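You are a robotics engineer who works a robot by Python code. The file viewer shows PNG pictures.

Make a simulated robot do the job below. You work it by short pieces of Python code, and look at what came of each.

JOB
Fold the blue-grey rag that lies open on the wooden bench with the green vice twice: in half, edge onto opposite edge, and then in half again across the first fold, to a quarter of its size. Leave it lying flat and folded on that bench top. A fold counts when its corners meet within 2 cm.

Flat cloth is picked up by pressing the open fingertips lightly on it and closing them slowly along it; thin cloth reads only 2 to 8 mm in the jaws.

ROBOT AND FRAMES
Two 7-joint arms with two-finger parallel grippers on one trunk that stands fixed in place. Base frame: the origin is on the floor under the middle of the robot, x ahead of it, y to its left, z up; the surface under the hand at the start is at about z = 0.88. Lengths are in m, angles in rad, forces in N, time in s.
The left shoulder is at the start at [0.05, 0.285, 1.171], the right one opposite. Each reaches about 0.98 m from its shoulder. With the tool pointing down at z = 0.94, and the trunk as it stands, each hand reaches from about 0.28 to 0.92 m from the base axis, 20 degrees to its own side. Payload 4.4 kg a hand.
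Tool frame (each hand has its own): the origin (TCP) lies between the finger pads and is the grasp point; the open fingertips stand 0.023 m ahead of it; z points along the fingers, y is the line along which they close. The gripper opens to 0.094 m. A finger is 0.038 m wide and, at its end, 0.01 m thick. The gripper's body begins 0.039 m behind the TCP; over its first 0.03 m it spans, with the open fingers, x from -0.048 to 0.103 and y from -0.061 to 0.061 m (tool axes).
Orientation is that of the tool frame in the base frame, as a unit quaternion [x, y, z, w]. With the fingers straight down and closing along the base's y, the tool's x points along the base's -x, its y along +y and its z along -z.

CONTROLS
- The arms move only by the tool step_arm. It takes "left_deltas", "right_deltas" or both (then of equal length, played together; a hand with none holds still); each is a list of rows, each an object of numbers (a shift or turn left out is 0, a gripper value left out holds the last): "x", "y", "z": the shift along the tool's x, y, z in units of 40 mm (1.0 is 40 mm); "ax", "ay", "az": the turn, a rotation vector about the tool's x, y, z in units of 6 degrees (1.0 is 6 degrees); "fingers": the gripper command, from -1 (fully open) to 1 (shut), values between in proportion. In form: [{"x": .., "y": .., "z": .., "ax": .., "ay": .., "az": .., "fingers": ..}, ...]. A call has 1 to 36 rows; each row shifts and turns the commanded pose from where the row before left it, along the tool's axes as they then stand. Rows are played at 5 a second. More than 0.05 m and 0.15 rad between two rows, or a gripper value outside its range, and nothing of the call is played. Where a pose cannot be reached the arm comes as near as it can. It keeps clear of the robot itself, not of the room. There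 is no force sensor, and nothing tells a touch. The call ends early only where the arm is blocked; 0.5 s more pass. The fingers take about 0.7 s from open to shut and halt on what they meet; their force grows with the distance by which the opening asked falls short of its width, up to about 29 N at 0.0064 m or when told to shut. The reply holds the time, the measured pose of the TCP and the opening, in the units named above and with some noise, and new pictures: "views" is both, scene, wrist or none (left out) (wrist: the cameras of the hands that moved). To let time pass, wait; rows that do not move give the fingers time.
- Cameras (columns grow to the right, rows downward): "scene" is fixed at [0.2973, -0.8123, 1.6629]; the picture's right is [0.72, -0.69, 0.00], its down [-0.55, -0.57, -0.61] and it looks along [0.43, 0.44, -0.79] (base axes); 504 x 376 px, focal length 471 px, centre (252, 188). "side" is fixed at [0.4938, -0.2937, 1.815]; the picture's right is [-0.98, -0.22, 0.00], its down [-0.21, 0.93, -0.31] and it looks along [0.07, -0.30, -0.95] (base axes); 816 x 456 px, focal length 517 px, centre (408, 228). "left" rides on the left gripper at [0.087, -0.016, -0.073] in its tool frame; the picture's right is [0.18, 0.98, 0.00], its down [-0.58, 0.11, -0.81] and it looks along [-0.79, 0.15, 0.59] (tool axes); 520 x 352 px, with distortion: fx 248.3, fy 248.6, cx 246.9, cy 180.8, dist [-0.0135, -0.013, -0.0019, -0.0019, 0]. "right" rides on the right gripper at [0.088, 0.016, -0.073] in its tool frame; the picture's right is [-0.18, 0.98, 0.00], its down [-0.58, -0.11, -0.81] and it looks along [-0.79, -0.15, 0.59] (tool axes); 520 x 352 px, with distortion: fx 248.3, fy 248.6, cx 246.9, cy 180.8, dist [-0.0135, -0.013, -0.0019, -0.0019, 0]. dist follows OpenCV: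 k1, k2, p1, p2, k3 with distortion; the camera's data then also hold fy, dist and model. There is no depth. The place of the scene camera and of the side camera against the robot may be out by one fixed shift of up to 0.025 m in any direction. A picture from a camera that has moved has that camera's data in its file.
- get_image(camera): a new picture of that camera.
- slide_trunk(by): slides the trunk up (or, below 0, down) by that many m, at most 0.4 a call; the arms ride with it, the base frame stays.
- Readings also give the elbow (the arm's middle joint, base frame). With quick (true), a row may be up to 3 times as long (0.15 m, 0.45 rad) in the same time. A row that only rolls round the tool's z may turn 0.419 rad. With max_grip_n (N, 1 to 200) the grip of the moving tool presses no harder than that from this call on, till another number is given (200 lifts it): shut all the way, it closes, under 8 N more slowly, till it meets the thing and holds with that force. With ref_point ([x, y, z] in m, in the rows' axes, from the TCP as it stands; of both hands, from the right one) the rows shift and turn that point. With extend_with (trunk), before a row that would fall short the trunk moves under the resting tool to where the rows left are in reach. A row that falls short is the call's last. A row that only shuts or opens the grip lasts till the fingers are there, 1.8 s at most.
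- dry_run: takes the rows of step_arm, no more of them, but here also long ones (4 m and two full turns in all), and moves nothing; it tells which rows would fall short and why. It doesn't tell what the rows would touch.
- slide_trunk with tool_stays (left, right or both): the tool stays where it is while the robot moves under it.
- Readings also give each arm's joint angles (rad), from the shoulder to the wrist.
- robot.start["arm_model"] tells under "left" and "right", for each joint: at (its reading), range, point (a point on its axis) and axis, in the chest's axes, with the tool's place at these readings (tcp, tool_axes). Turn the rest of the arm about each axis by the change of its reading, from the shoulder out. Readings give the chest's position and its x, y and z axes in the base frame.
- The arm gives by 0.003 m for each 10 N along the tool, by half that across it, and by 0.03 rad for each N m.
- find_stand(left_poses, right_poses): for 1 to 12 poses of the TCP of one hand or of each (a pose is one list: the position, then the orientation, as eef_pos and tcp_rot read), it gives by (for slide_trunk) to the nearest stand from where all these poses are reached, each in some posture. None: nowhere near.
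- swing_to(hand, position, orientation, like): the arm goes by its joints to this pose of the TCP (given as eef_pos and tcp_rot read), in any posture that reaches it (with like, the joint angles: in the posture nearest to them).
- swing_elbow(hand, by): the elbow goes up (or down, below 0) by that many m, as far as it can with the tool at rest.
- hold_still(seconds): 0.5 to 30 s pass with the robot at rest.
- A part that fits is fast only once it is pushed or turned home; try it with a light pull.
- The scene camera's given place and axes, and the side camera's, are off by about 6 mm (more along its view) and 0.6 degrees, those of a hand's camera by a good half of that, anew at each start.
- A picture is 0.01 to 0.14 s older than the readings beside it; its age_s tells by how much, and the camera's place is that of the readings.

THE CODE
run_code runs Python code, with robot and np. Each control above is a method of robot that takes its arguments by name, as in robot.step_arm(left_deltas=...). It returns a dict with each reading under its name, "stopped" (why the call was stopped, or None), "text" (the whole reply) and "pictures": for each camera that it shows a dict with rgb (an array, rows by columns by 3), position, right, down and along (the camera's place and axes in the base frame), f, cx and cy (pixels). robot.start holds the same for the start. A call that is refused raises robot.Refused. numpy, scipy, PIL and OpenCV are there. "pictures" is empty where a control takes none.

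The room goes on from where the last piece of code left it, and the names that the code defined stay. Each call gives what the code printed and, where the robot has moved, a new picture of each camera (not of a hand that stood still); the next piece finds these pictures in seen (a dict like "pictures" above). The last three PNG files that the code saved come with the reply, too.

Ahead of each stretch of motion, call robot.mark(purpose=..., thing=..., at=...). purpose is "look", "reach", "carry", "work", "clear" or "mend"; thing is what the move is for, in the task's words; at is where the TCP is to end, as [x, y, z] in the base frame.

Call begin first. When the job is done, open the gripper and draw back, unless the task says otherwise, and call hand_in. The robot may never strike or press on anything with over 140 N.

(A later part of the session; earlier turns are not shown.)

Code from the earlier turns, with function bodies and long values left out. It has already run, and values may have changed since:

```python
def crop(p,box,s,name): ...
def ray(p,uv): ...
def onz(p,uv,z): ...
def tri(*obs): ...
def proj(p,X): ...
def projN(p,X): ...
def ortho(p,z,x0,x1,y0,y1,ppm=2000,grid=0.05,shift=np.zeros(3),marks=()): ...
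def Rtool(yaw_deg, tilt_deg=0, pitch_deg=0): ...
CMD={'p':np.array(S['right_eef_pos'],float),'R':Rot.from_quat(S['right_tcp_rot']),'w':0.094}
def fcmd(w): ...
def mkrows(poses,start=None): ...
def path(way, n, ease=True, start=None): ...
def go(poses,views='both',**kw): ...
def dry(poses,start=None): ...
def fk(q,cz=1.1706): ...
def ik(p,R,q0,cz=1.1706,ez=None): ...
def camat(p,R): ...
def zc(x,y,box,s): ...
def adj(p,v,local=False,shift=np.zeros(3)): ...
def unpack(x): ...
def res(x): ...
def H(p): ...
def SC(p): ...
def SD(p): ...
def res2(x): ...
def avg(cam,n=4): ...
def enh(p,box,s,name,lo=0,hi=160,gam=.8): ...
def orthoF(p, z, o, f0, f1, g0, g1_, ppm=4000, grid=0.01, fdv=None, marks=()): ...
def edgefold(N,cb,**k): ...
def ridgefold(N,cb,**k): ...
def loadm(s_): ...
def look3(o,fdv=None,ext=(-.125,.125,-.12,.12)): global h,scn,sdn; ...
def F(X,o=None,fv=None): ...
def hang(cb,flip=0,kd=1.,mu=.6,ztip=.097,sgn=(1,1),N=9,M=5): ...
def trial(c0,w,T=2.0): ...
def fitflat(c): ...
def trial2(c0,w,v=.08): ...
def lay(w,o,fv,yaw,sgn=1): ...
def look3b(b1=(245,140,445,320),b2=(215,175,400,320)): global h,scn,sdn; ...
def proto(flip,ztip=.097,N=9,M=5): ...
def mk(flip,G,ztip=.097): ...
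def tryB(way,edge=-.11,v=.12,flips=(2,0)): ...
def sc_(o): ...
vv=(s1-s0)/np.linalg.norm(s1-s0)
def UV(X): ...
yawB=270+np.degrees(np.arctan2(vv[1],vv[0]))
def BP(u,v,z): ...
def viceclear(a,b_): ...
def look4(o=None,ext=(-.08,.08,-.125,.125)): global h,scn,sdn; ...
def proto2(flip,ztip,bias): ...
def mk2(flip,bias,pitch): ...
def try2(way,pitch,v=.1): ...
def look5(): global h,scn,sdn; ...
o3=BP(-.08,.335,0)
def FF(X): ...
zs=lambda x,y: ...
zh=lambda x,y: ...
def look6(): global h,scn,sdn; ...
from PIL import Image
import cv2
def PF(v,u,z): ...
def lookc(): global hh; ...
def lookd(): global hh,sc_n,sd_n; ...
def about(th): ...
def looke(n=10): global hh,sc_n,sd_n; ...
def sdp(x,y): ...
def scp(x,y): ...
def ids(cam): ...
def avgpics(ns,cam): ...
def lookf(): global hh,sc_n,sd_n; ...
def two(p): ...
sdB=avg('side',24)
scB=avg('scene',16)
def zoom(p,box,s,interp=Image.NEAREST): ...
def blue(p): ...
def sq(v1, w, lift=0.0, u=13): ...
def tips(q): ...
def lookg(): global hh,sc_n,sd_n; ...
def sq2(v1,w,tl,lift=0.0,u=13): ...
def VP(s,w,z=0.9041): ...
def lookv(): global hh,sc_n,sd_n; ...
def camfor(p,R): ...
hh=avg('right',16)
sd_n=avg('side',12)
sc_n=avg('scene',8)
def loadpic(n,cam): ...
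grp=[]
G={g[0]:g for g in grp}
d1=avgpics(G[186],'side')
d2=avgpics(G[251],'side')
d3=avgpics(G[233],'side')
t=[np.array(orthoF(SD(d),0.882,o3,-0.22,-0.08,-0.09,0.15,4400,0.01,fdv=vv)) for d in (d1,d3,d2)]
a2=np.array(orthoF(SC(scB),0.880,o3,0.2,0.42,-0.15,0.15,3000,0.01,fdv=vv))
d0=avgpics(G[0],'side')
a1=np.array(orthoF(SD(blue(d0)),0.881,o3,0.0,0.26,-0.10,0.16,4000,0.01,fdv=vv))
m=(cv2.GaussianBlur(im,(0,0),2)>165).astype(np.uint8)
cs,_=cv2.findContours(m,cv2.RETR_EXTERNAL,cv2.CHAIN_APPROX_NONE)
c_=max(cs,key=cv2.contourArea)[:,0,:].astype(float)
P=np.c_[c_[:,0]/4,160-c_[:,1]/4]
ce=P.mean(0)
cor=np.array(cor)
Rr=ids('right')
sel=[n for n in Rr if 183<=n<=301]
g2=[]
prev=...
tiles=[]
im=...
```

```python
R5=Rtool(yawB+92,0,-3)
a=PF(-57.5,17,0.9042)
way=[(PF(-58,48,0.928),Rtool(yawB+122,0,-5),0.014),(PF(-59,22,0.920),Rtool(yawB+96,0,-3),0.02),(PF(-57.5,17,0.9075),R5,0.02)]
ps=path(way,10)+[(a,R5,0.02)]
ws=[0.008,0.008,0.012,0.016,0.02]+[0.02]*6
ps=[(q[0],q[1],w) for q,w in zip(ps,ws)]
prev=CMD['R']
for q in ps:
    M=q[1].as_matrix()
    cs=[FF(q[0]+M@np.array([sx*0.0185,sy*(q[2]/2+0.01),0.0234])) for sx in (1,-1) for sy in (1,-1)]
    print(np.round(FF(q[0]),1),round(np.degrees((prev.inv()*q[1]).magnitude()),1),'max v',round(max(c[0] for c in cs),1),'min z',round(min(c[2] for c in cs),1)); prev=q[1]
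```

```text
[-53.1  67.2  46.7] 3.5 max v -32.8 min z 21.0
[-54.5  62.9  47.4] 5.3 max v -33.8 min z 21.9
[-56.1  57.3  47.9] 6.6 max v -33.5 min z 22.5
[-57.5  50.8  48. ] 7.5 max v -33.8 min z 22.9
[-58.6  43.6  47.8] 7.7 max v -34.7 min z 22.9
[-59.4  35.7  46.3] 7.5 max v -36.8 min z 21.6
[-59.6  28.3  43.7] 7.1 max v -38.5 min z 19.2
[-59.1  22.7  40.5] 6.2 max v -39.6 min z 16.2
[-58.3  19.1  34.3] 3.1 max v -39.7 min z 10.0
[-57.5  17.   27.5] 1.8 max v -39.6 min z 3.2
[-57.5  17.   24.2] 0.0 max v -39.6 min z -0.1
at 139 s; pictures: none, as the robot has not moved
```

```python
robot.mark(purpose="reach",thing="the rag's protruding inner corners",at=[float(x) for x in a])
go(ps)
def lookh():
    global hh,sc_n,sd_n
    hh=avg('right',6); sc_n=avg('scene',6); sd_n=avg('side',10)
    a1=orthoF(H(hh),0.882,o3,-0.05,0.02,-0.075,0.055,7500,0.005,fdv=vv)
    a2=orthoF(SD(sd_n),0.883,o3,0.03,0.10,-0.075,0.055,7500,0.005,fdv=vv)
    a3=orthoF(SC(sc_n),0.883,o3,0.03,0.10,-0.075,0.055,7500,0.005,fdv=vv)
    Image.fromarray(np.hstack([np.array(a1),np.array(a2),np.array(a3)])).save('a.png')
    print('cam',np.round(FF(H(hh)['position']),1))
lookh()
```

```text
stopped None t 141.9 pos [0.5864, -0.464, 0.9045] err mm [0.4651 0.2833 0.3   ] rot err [-0.051   0.0628  0.1124] w 0.0201 elbow [0.2479, -0.6546, 1.1371] chest [0.0021, -0.0014, 1.1666]
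cam [38.1  3.7 92.3]
at 142 s; pictures: scene, right, side, a.png
```

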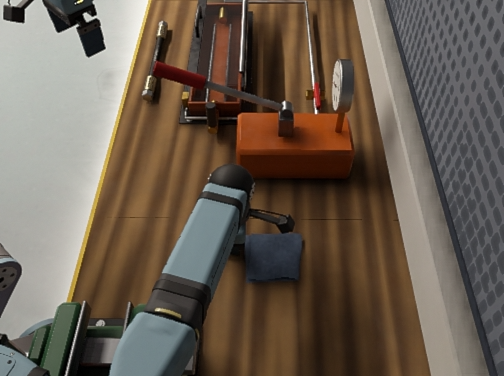

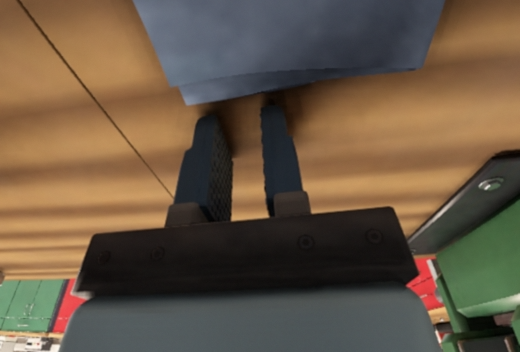

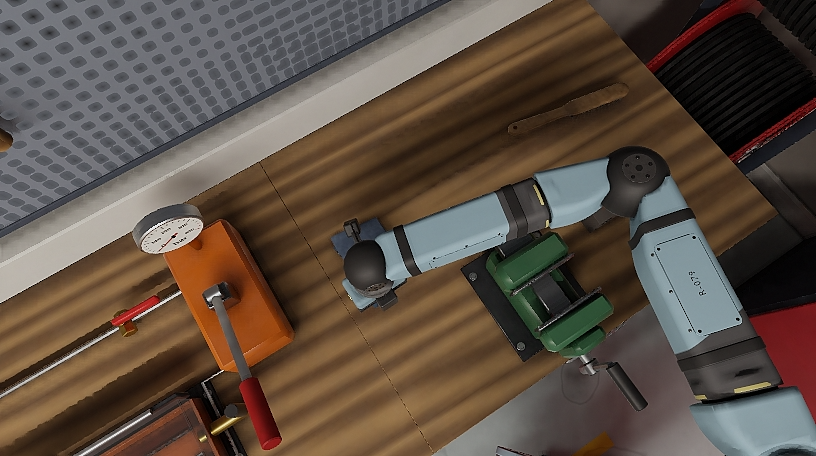

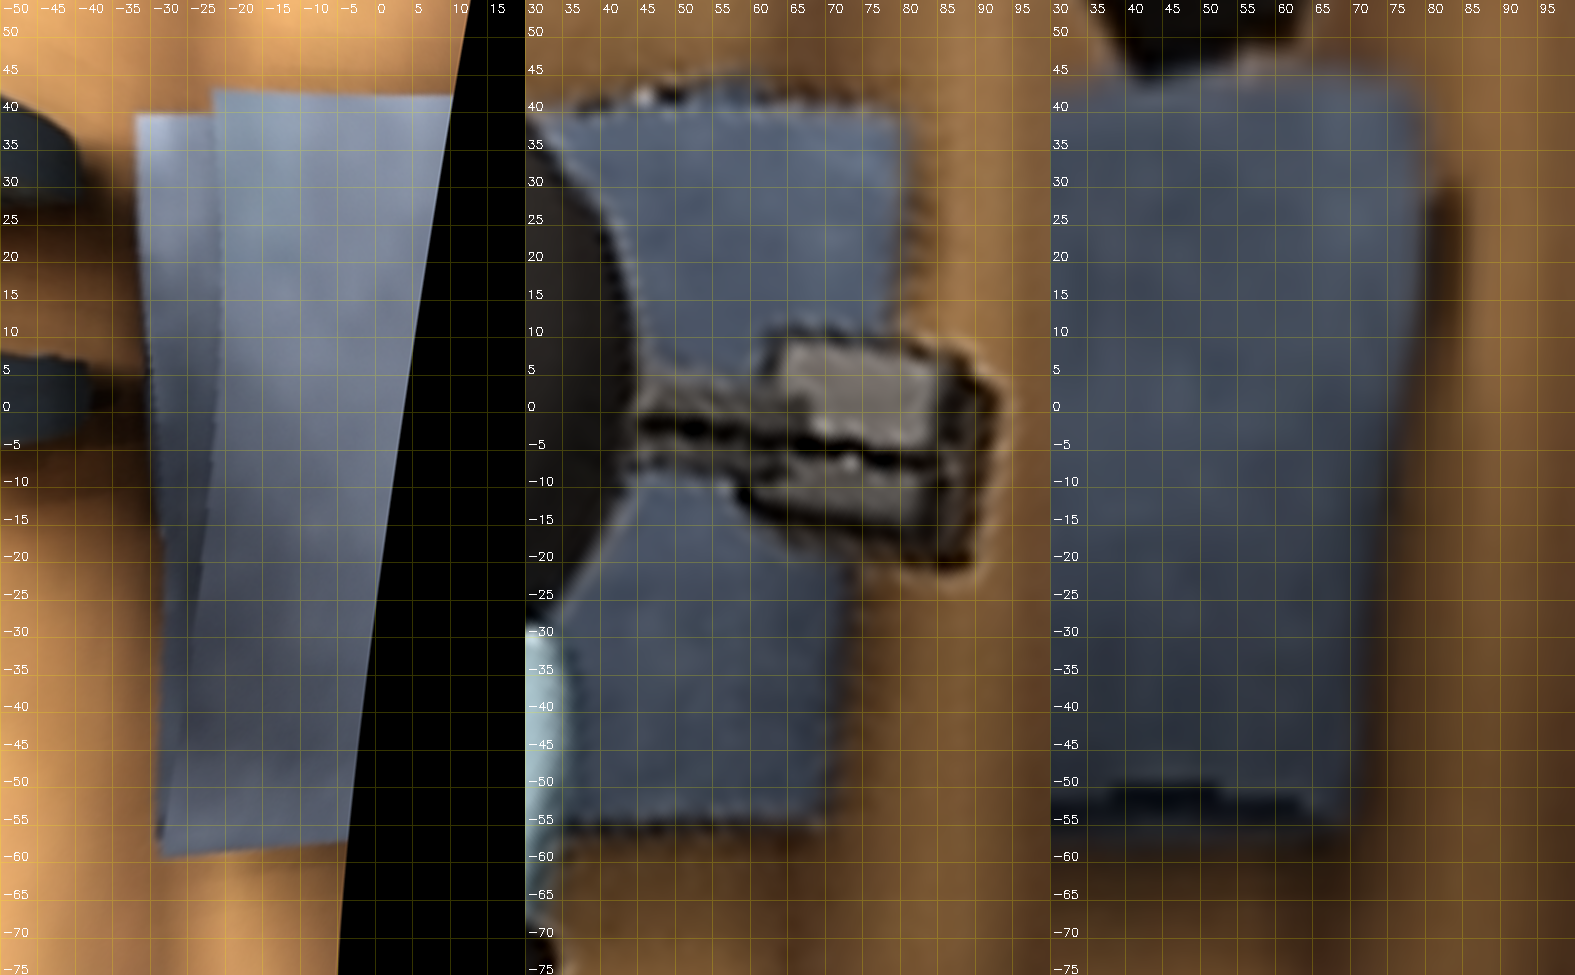

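```python
b=PF(-43.5,17.5,0.9041)
robot.mark(purpose="work",thing="square up the rag's corners",at=[float(x) for x in b])
ps=[(PF(v,17+0.5*(v+57.5)/14,0.9041),R5,0.02) for v in (-55,-52,-49.5,-47.2,-45.2,-43.5)]
go(ps)
lookh()
```

```text
stopped None t 143.3 pos [0.5973, -0.4742, 0.9049] err mm [ 1.148  -0.3324  0.8   ] rot err [-0.1603  0.1039  0.0087] w 0.0201 elbow [0.2489, -0.6552, 1.139] chest [0.0012, -0.0007, 1.1654]
cam [51.7  4.7 92.2]
at 143 s; pictures: scene, right, side, a.png
```

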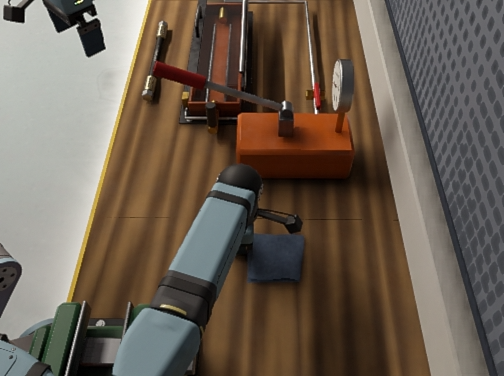

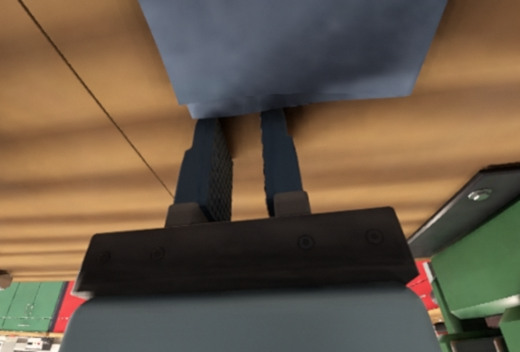

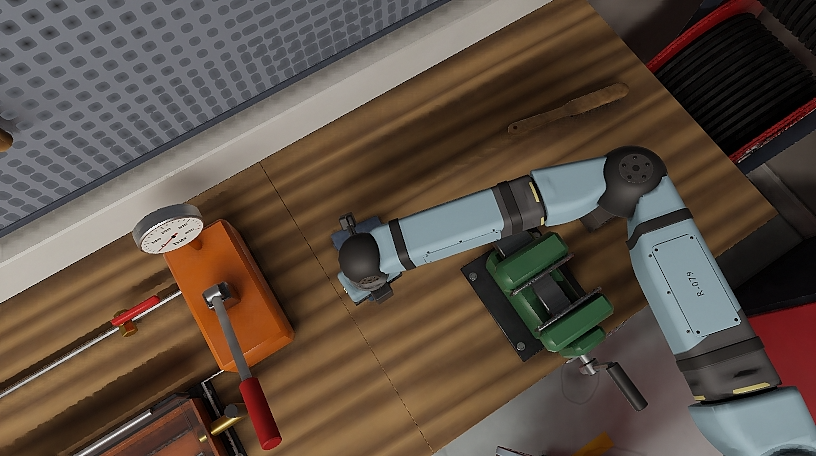

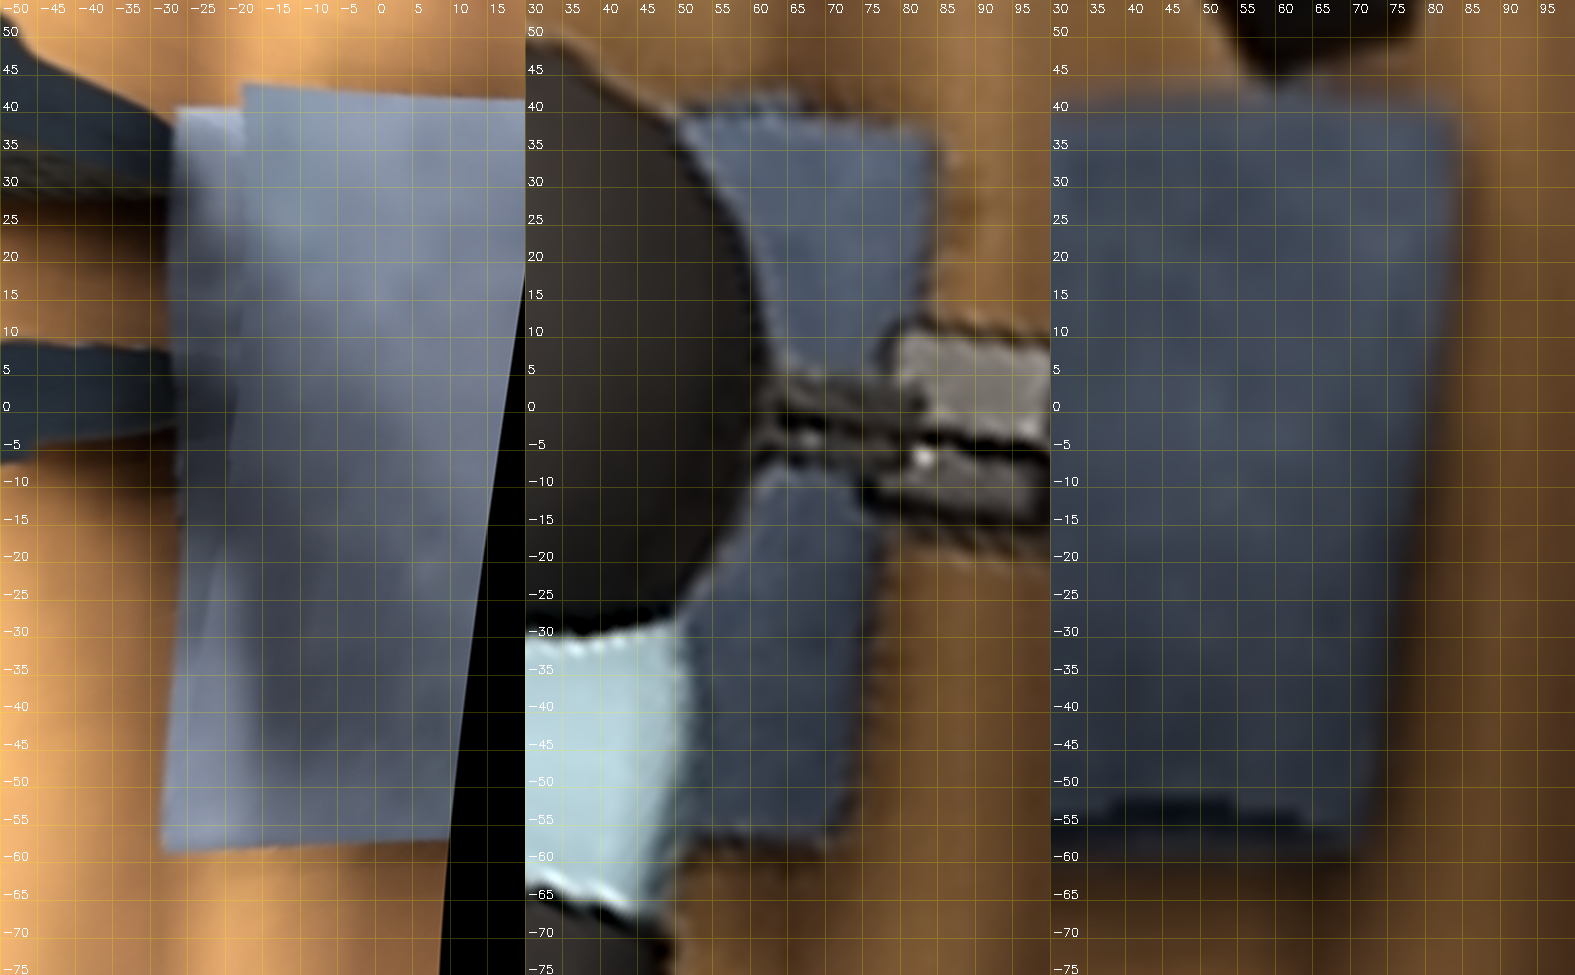

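```python
v1=avgpics([349,350,351,352,353,354,355,356],'side')
def sv(x,y): return (450+x/6-0.5,205+y/6-0.5)
def sv2(x,y): return (20+x/6-0.5,290+y/6-0.5)
def T(*o):
    X=tri(*o); return X[0] if isinstance(X,tuple) else X
print('plate corner',np.round(FF(T((SD(v1),sv(68,385)),(SC(scB),sv2(1088,180)))),1))
print('anvil corner',np.round(FF(T((SD(v1),sv(250,190)),(SC(scB),sv2(1052,245)))),1))
print('jaw top',np.round(FF(T((SD(v1),sv(322,378)),(SC(scB),sv2(822,108)))),1))
for z in (0.880,0.888):
    print(z,[np.round(FF(onz(SD(v1),sv(*p_),z)),1).tolist() for p_ in [(65,385),(262,262),(495,105),(443,940)]])
a1=np.array(orthoF(SD(v1),0.888,o3,-0.20,0.06,-0.32,-0.10,4000,0.01,fdv=vv))
Image.fromarray(a1).save('a.png')
# hand camera pictures that show the plate's back edge from the wall side
t=[]
for n in (336,480,498):
    try:
        n2=min(ids('right'),key=lambda k:abs(k-n)); d=loadpic(n2,'right'); print(n2,np.round(FF(H(d)['position'])))
        t.append(np.array(Image.fromarray(np.clip((d['rgb'][110:260,370:520]/140.)**0.7*255,0,255).astype(np.uint8)).resize((600,600),Image.BICUBIC)))
    except Exception as e: print(e)
Image.fromarray(np.hstack(t)).save('b.png')
```

```text
plate corner [-101.2 -134.8    7.1]
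anvil corner [ -96.3 -189.8  102.4]
jaw top [-153.3 -167.4  130.1]
0.88 [[-99.1, -135.2, 0.0], [-99.1, -209.5, 0.0], [-96.0, -302.0, 0.0], [-296.5, -136.2, 0.0]]
0.888 [[-100.2, -133.6, 8.0], [-100.3, -207.2, 8.0], [-97.2, -298.9, 8.0], [-296.0, -134.5, 8.0]]
336 [134. -21. 158.]
479 [ 75.  -3. 158.]
498 [ 75.  -3. 158.]
at 143 s; pictures: a.png, b.png
```

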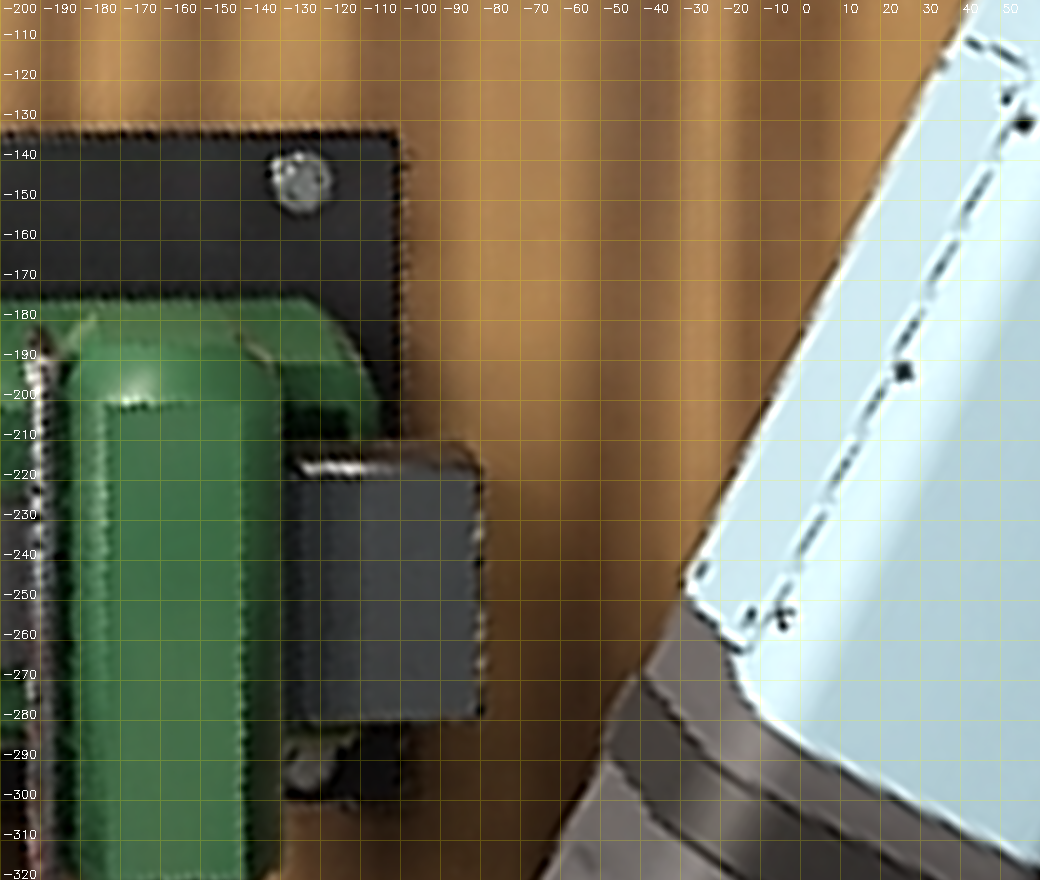

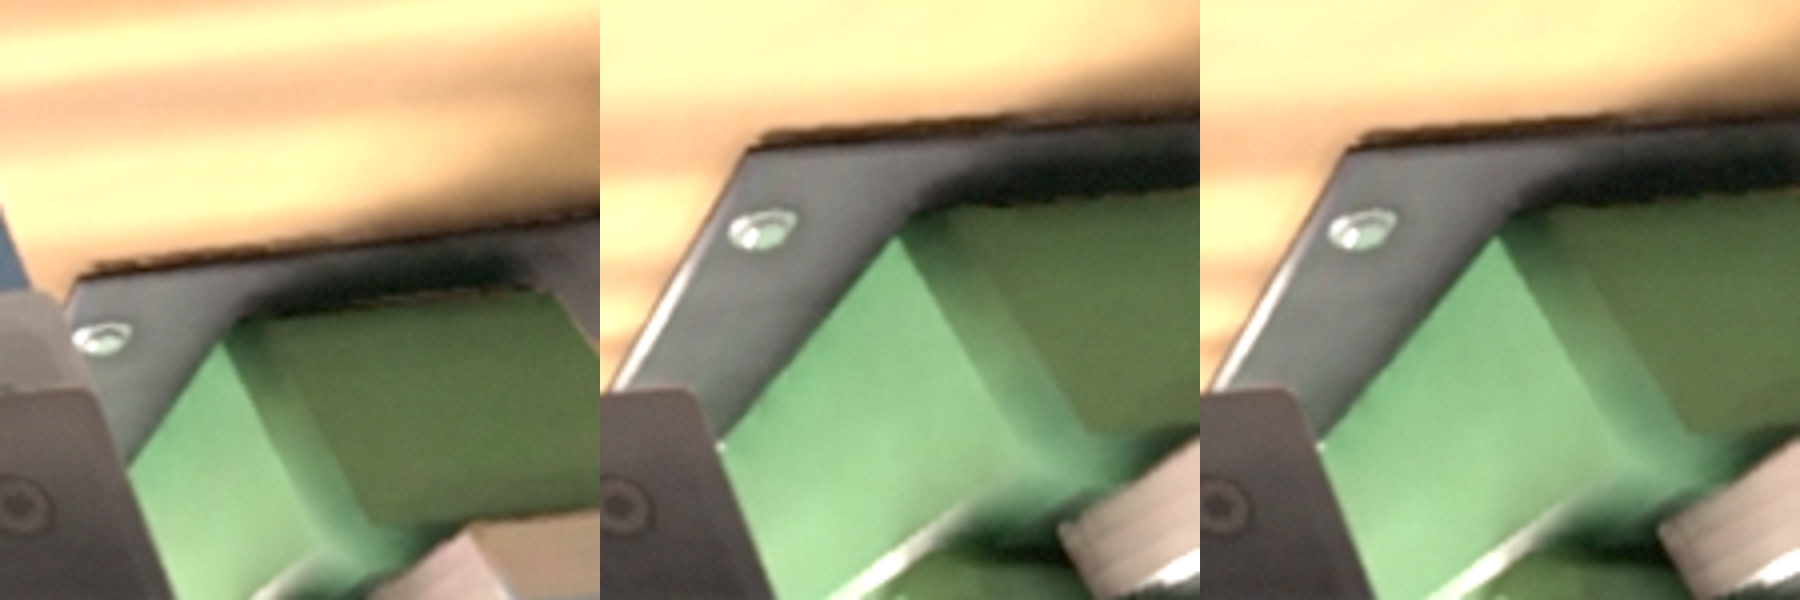

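```python
R4=Rtool(yawB+90)
f=PF(39,-3,0.9092)
q0=(PF(-46.5,17.5,0.9055),R5,0.02)
way=[(PF(-47,17,0.922),R5,0.02),(PF(-20,11,0.936),R4,0.02),(PF(28,0,0.934),R4,0.02),(PF(39,-3,0.921),R4,0.02),(PF(39,-3,0.912),R4,0.02)]
ps=[q0]+path(way,10,start=dict(p=q0[0],R=R5,w=0.02))+[(f,R4,0.02)]
for q in ps: print(np.round(FF(q[0]),1))
robot.mark(purpose="reach",thing="the folded rag",at=[float(x) for x in f])
go(ps)
hh=avg('right',5); sd_n=avg('side',10)
a1=orthoF(H(hh),0.883,o3,-0.05,0.1,-0.08,0.06,5500,0.01,fdv=vv)
a2=orthoF(SD(sd_n),0.883,o3,-0.05,0.1,-0.08,0.06,5500,0.01,fdv=vv)
Image.fromarray(np.hstack([np.array(a1),np.array(a2)])).save('a.png')
```

```text
[-46.5  17.5  25.5]
[-46.9  17.1  34. ]
[-46.9  17.   43.1]
[-39.8  15.4  50.4]
[-25.1  12.2  55.5]
[-10.    8.8  55.9]
[ 7.6  4.8 55.4]
[23.1  1.2 54.5]
[34.5 -1.7 49.9]
[39.  -3.  39.5]
[39. -3. 32.]
[39.  -3.  29.2]
stopped None t 146.0 pos [0.6394, -0.5467, 0.91] err mm [-0.3191  0.1636  0.8   ] rot err [ 0.044   0.1058 -0.1867] w 0.0201 elbow [0.2607, -0.647, 1.1418] chest [-0.0003, 0.0007, 1.1668]
at 146 s; pictures: scene, right, side, a.png
```

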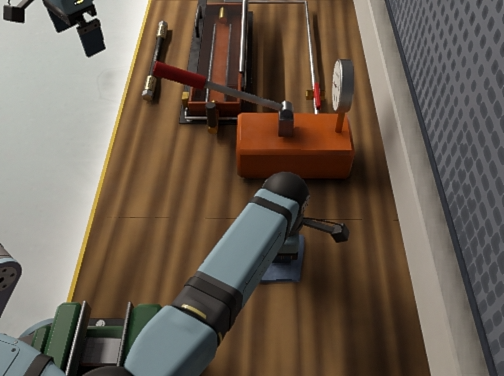

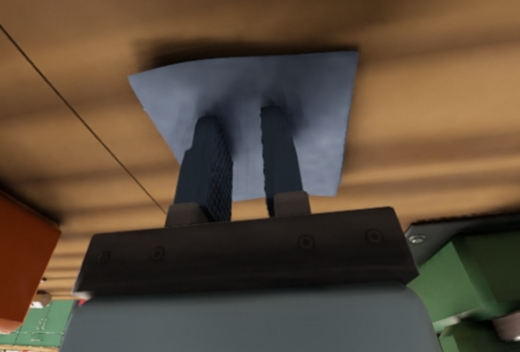

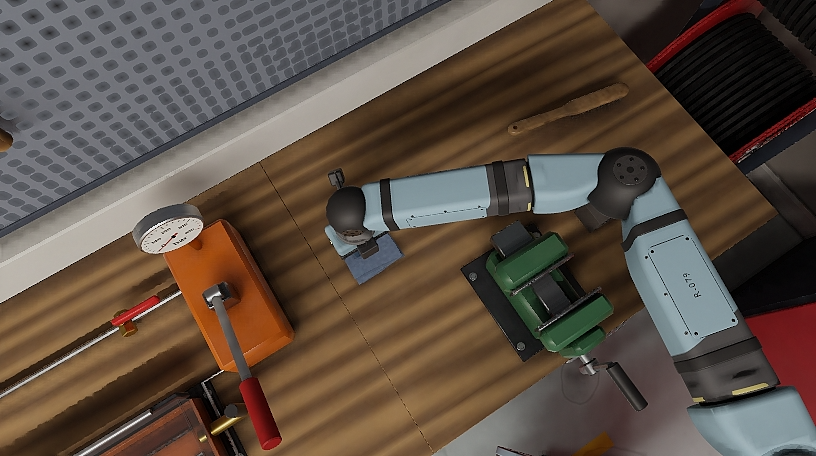

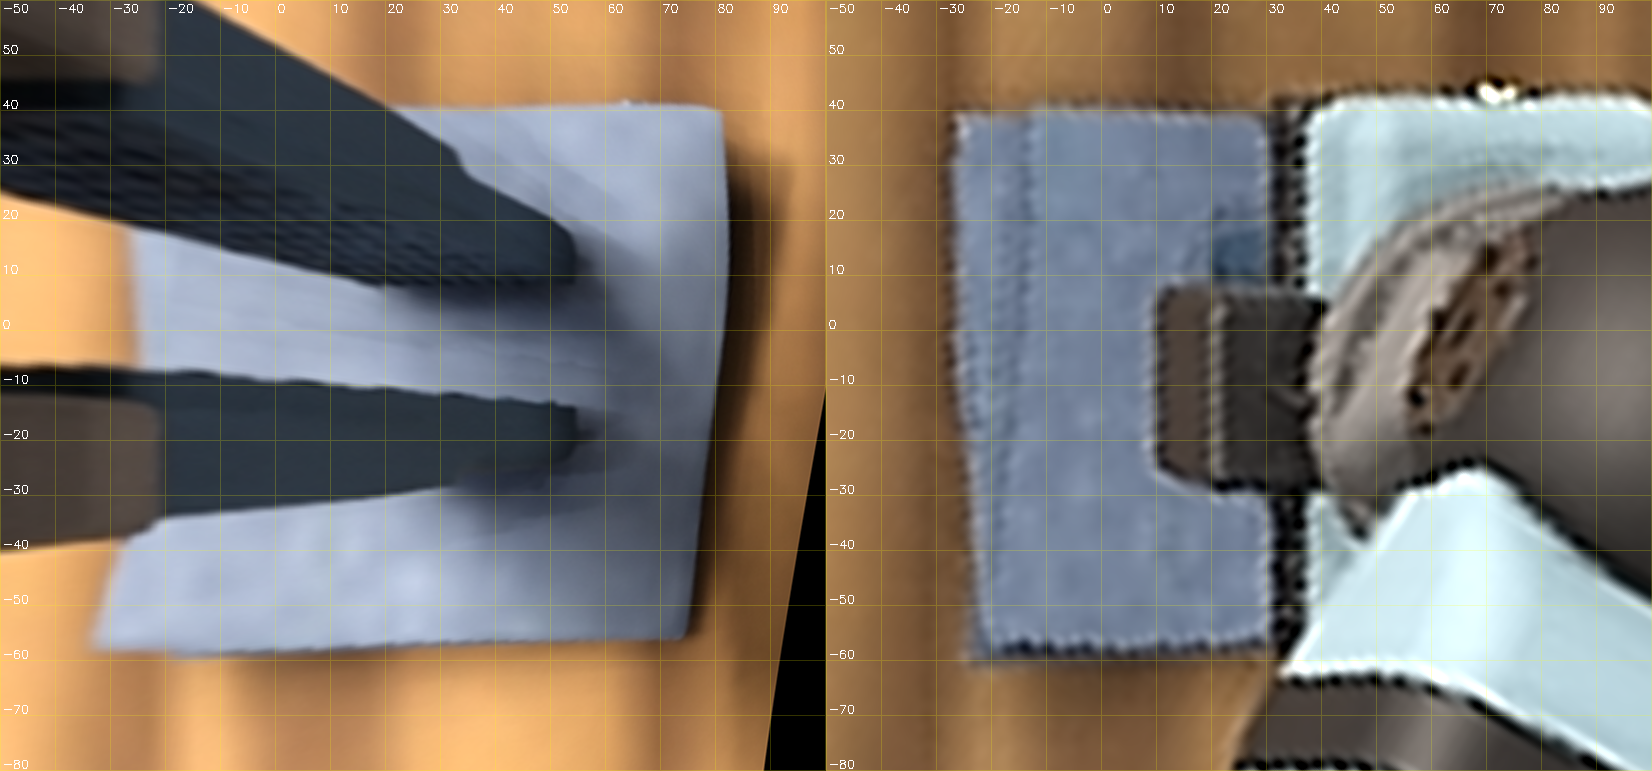

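```python
g_=PF(-25,-183.5,0.9089)
n=15
ps=[]
for i in range(1,n+1):
    s=0.5-0.5*np.cos(np.pi*i/n)
    ps.append((PF(39+(-25-39)*s,-3+(-183.5+3)*s,0.9089),R4,0.02))
dry(ps)
robot.mark(purpose="carry",thing="the folded rag, to the vice's base plate to square its edges",at=[float(x) for x in g_])
go(ps)
def lookp():
    global hh,sd_n,sc_n
    hh=avg('right',6); sd_n=avg('side',10); sc_n=avg('scene',6)
    t=[np.array(orthoF(c,0.883,o3,-0.115,0.04,-0.255,-0.12,4200,0.01,fdv=vv)) for c in (H(hh),SD(sd_n),SC(sc_n))]
    Image.fromarray(np.hstack(t)).save('a.png'); print('cam',np.round(FF(H(hh)['position']),1))
lookp()
```

```text
every row is in reach
stopped None t 149.6 pos [0.4666, -0.6287, 0.9104] err mm [ 0.0764 -0.1077  1.5   ] rot err [ 0.044   0.1058 -0.1867] w 0.0201 elbow [0.0812, -0.7036, 1.158] chest [-0.0004, 0.0007, 1.1668]
cam [  65.1 -200.   102.3]
at 150 s; pictures: scene, right, side, a.png
```

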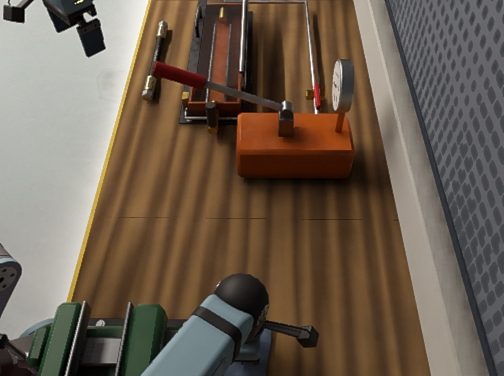

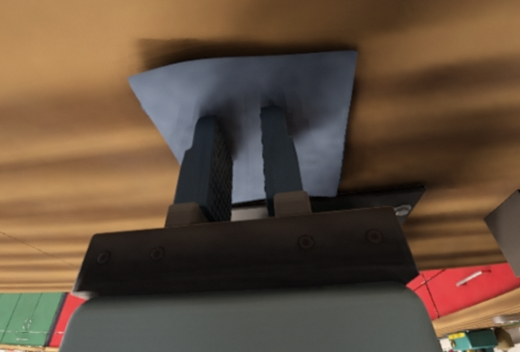

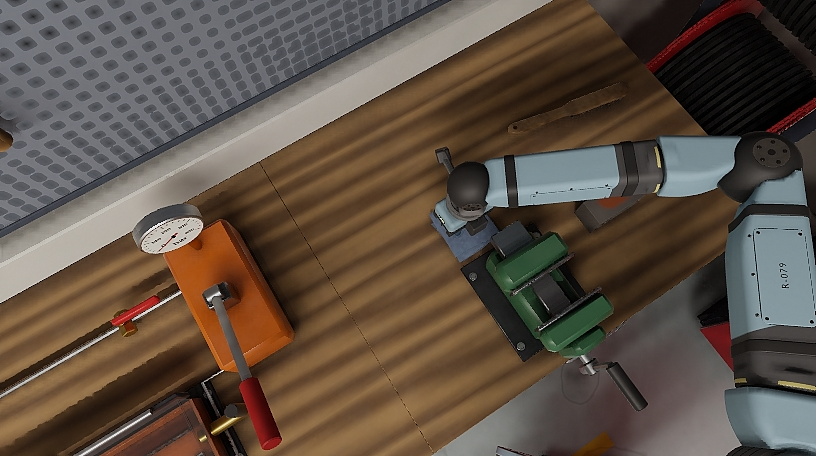

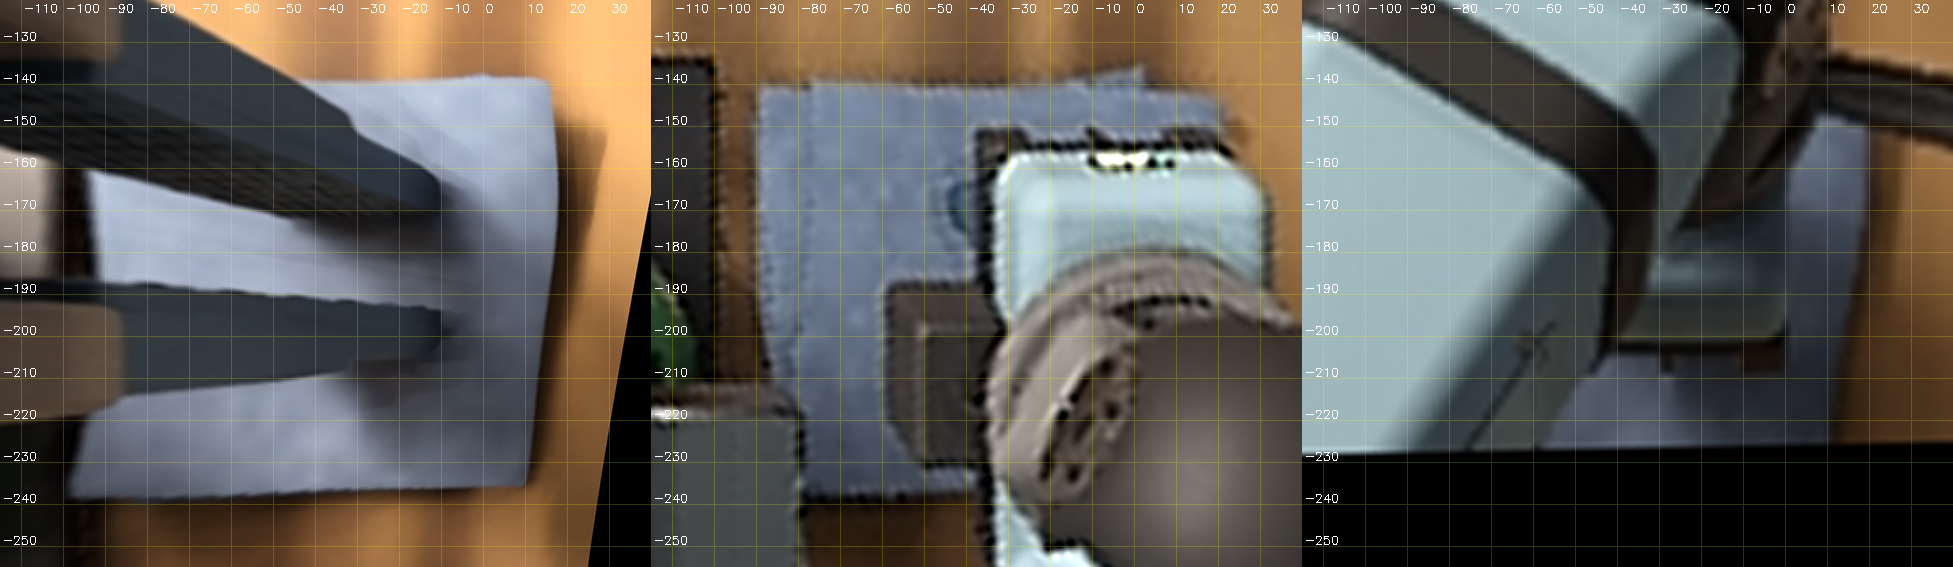

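```python
RP=Rtool(yawB+90,0,5)
def PP(vf,u=-168,z=0.9056): return (PF(vf+16.4,u,z),RP,0.02)
way=[(PF(-25,-183.5,0.922),R4,0.02),(PF(-5,-179,0.934),R4,0.02),(PF(33,-170,0.933),RP,0.02),(PF(43.4,-168,0.920),RP,0.02),PP(27,z=0.9085)]
ps=path(way,10)+[PP(27)]
for q in ps: print(np.round(FF(q[0]),1))
robot.mark(purpose="reach",thing="the rag's second fold",at=[float(x) for x in ps[-1][0]])
go(ps)
def lookp():
    global hh,sd_n,sc_n
    hh=avg('right',6); sd_n=avg('side',12)
    t=[np.array(orthoF(c,0.883,o3,-0.115,0.035,-0.25,-0.12,6000,0.01,fdv=vv)) for c in (H(hh),SD(sd_n))]
    Image.fromarray(np.hstack(t)).save('a.png'); print('cam',np.round(FF(H(hh)['position']),1))
    enh(hh,(150,70,370,230),5,'b.png')
lookp()
```

```text
[ -25.  -183.5   36.1]
[ -24.4 -183.4   44.1]
[ -13.9 -181.    51.8]
[  -0.8 -178.    54. ]
[  11.3 -175.1   53.9]
[  23.  -172.2   53.5]
[  33.1 -170.    53. ]
[  42.1 -168.2   44.5]
[  43.4 -168.    35.2]
[  43.4 -168.    28.5]
[  43.4 -168.    25.6]
stopped None t 152.1 pos [0.5256, -0.6658, 0.9062] err mm [-0.1091  0.4206  0.6   ] rot err [ 0.1196  0.0423 -0.1376] w 0.0201 elbow [0.127, -0.6954, 1.152] chest [0.0002, 0.0004, 1.1694]
cam [ 129.4 -184.8  105.9]
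at 152 s; pictures: scene, right, side, a.png, b.png
```

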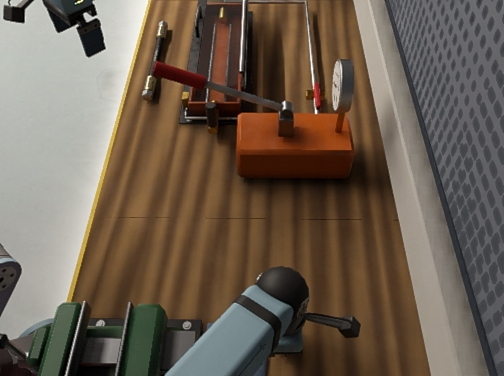

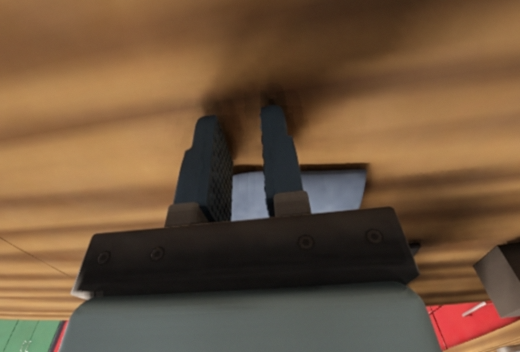

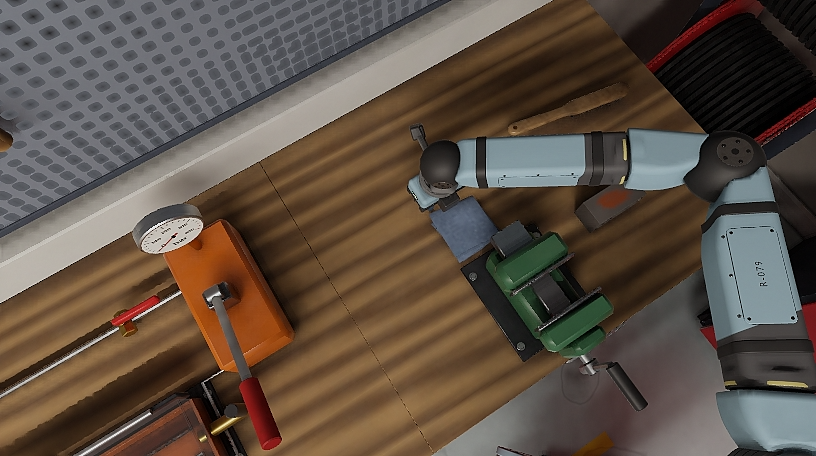

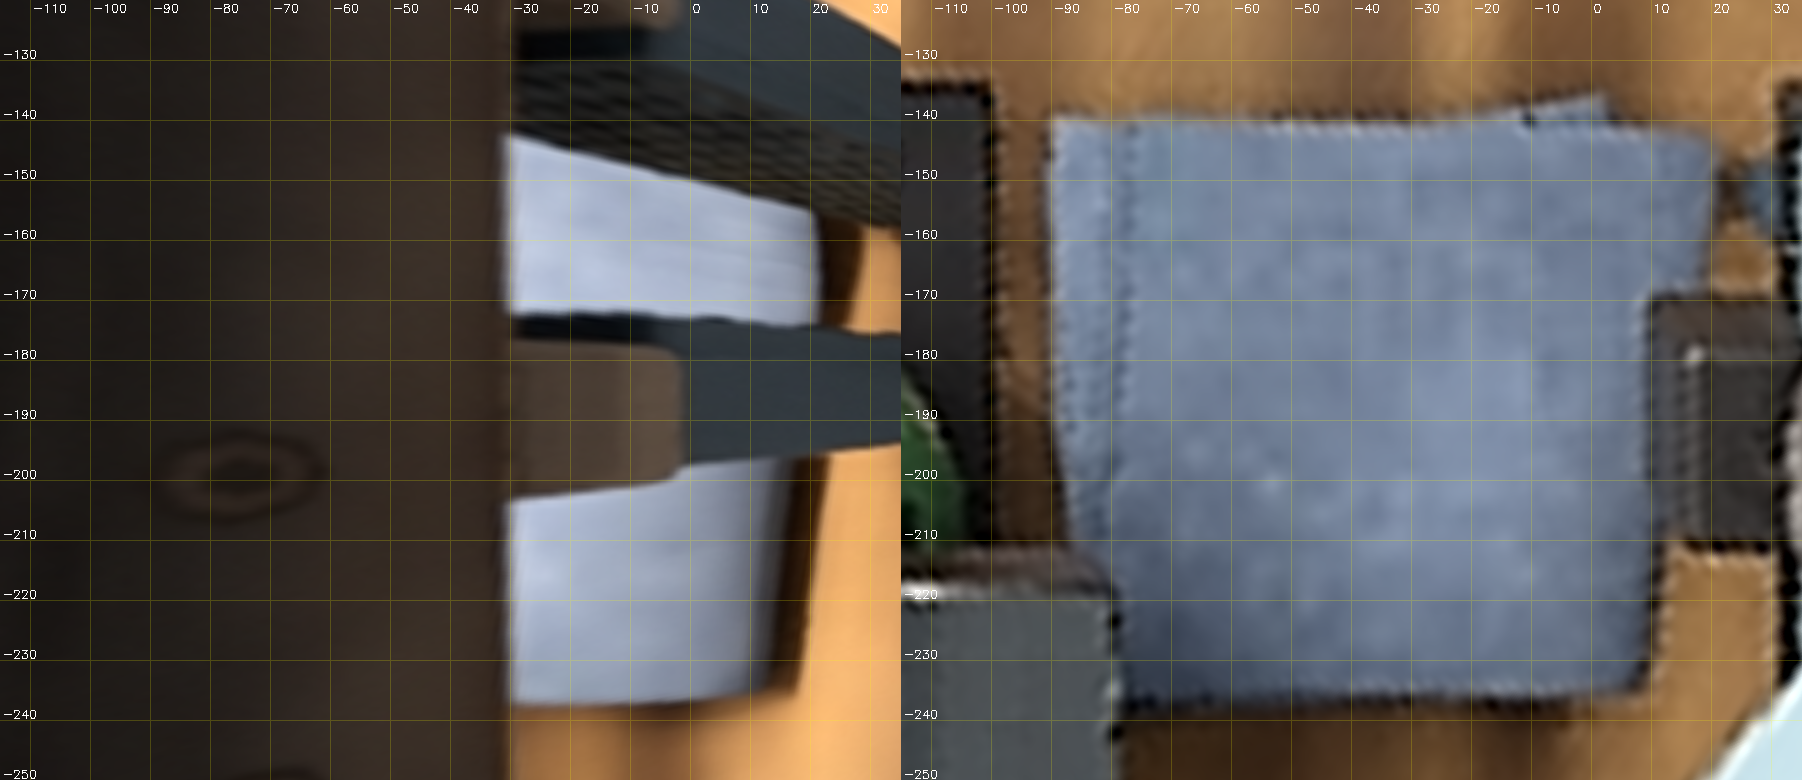

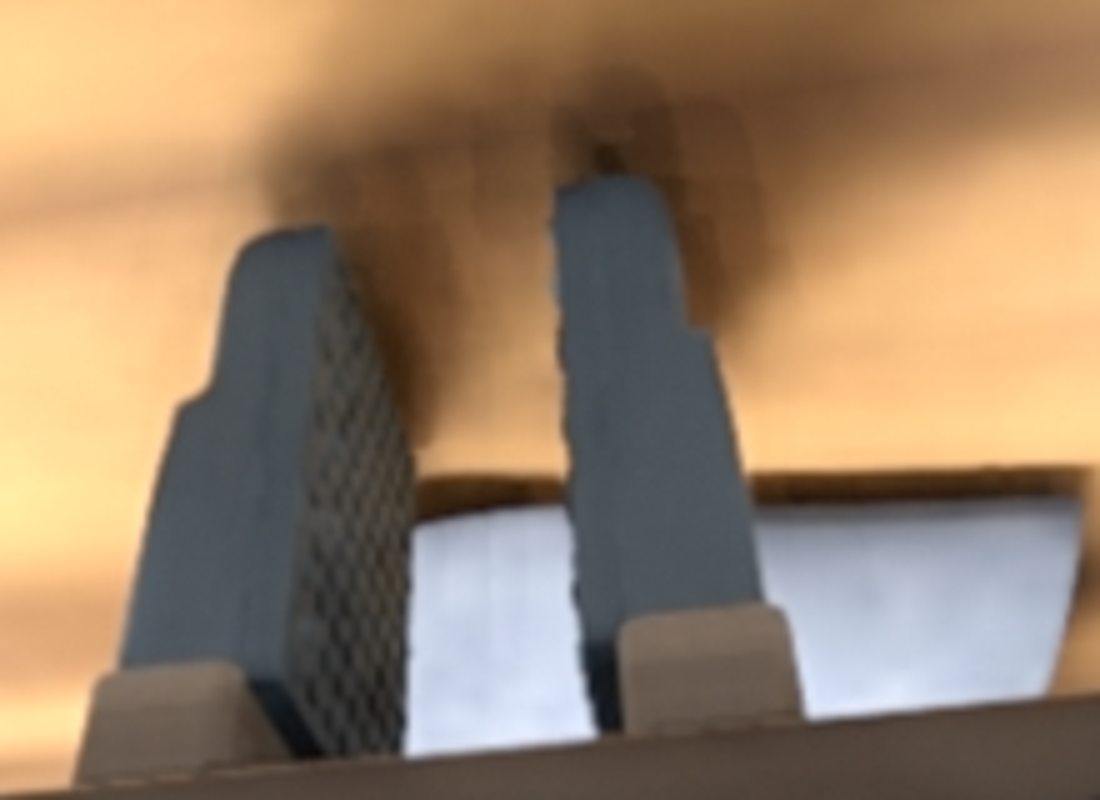

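```python
ps=[PP(v,z=0.9047) for v in (25,22,19,16,13,10.5,8.5,6.5,5)]
robot.mark(purpose="work",thing="square the rag's edges against the vice's base plate",at=[float(x) for x in ps[-1][0]])
go(ps)
lookp()
```

```text
stopped None t 154.2 pos [0.5114, -0.6504, 0.9068] err mm [1.1887 0.206  2.1   ] rot err [ 0.1196  0.0423 -0.1376] w 0.0201 elbow [0.1122, -0.6996, 1.1553] chest [0.0002, 0.0004, 1.1694]
cam [ 105.9 -184.3  105.9]
at 156 s; pictures: scene, right, side, a.png, b.png
```

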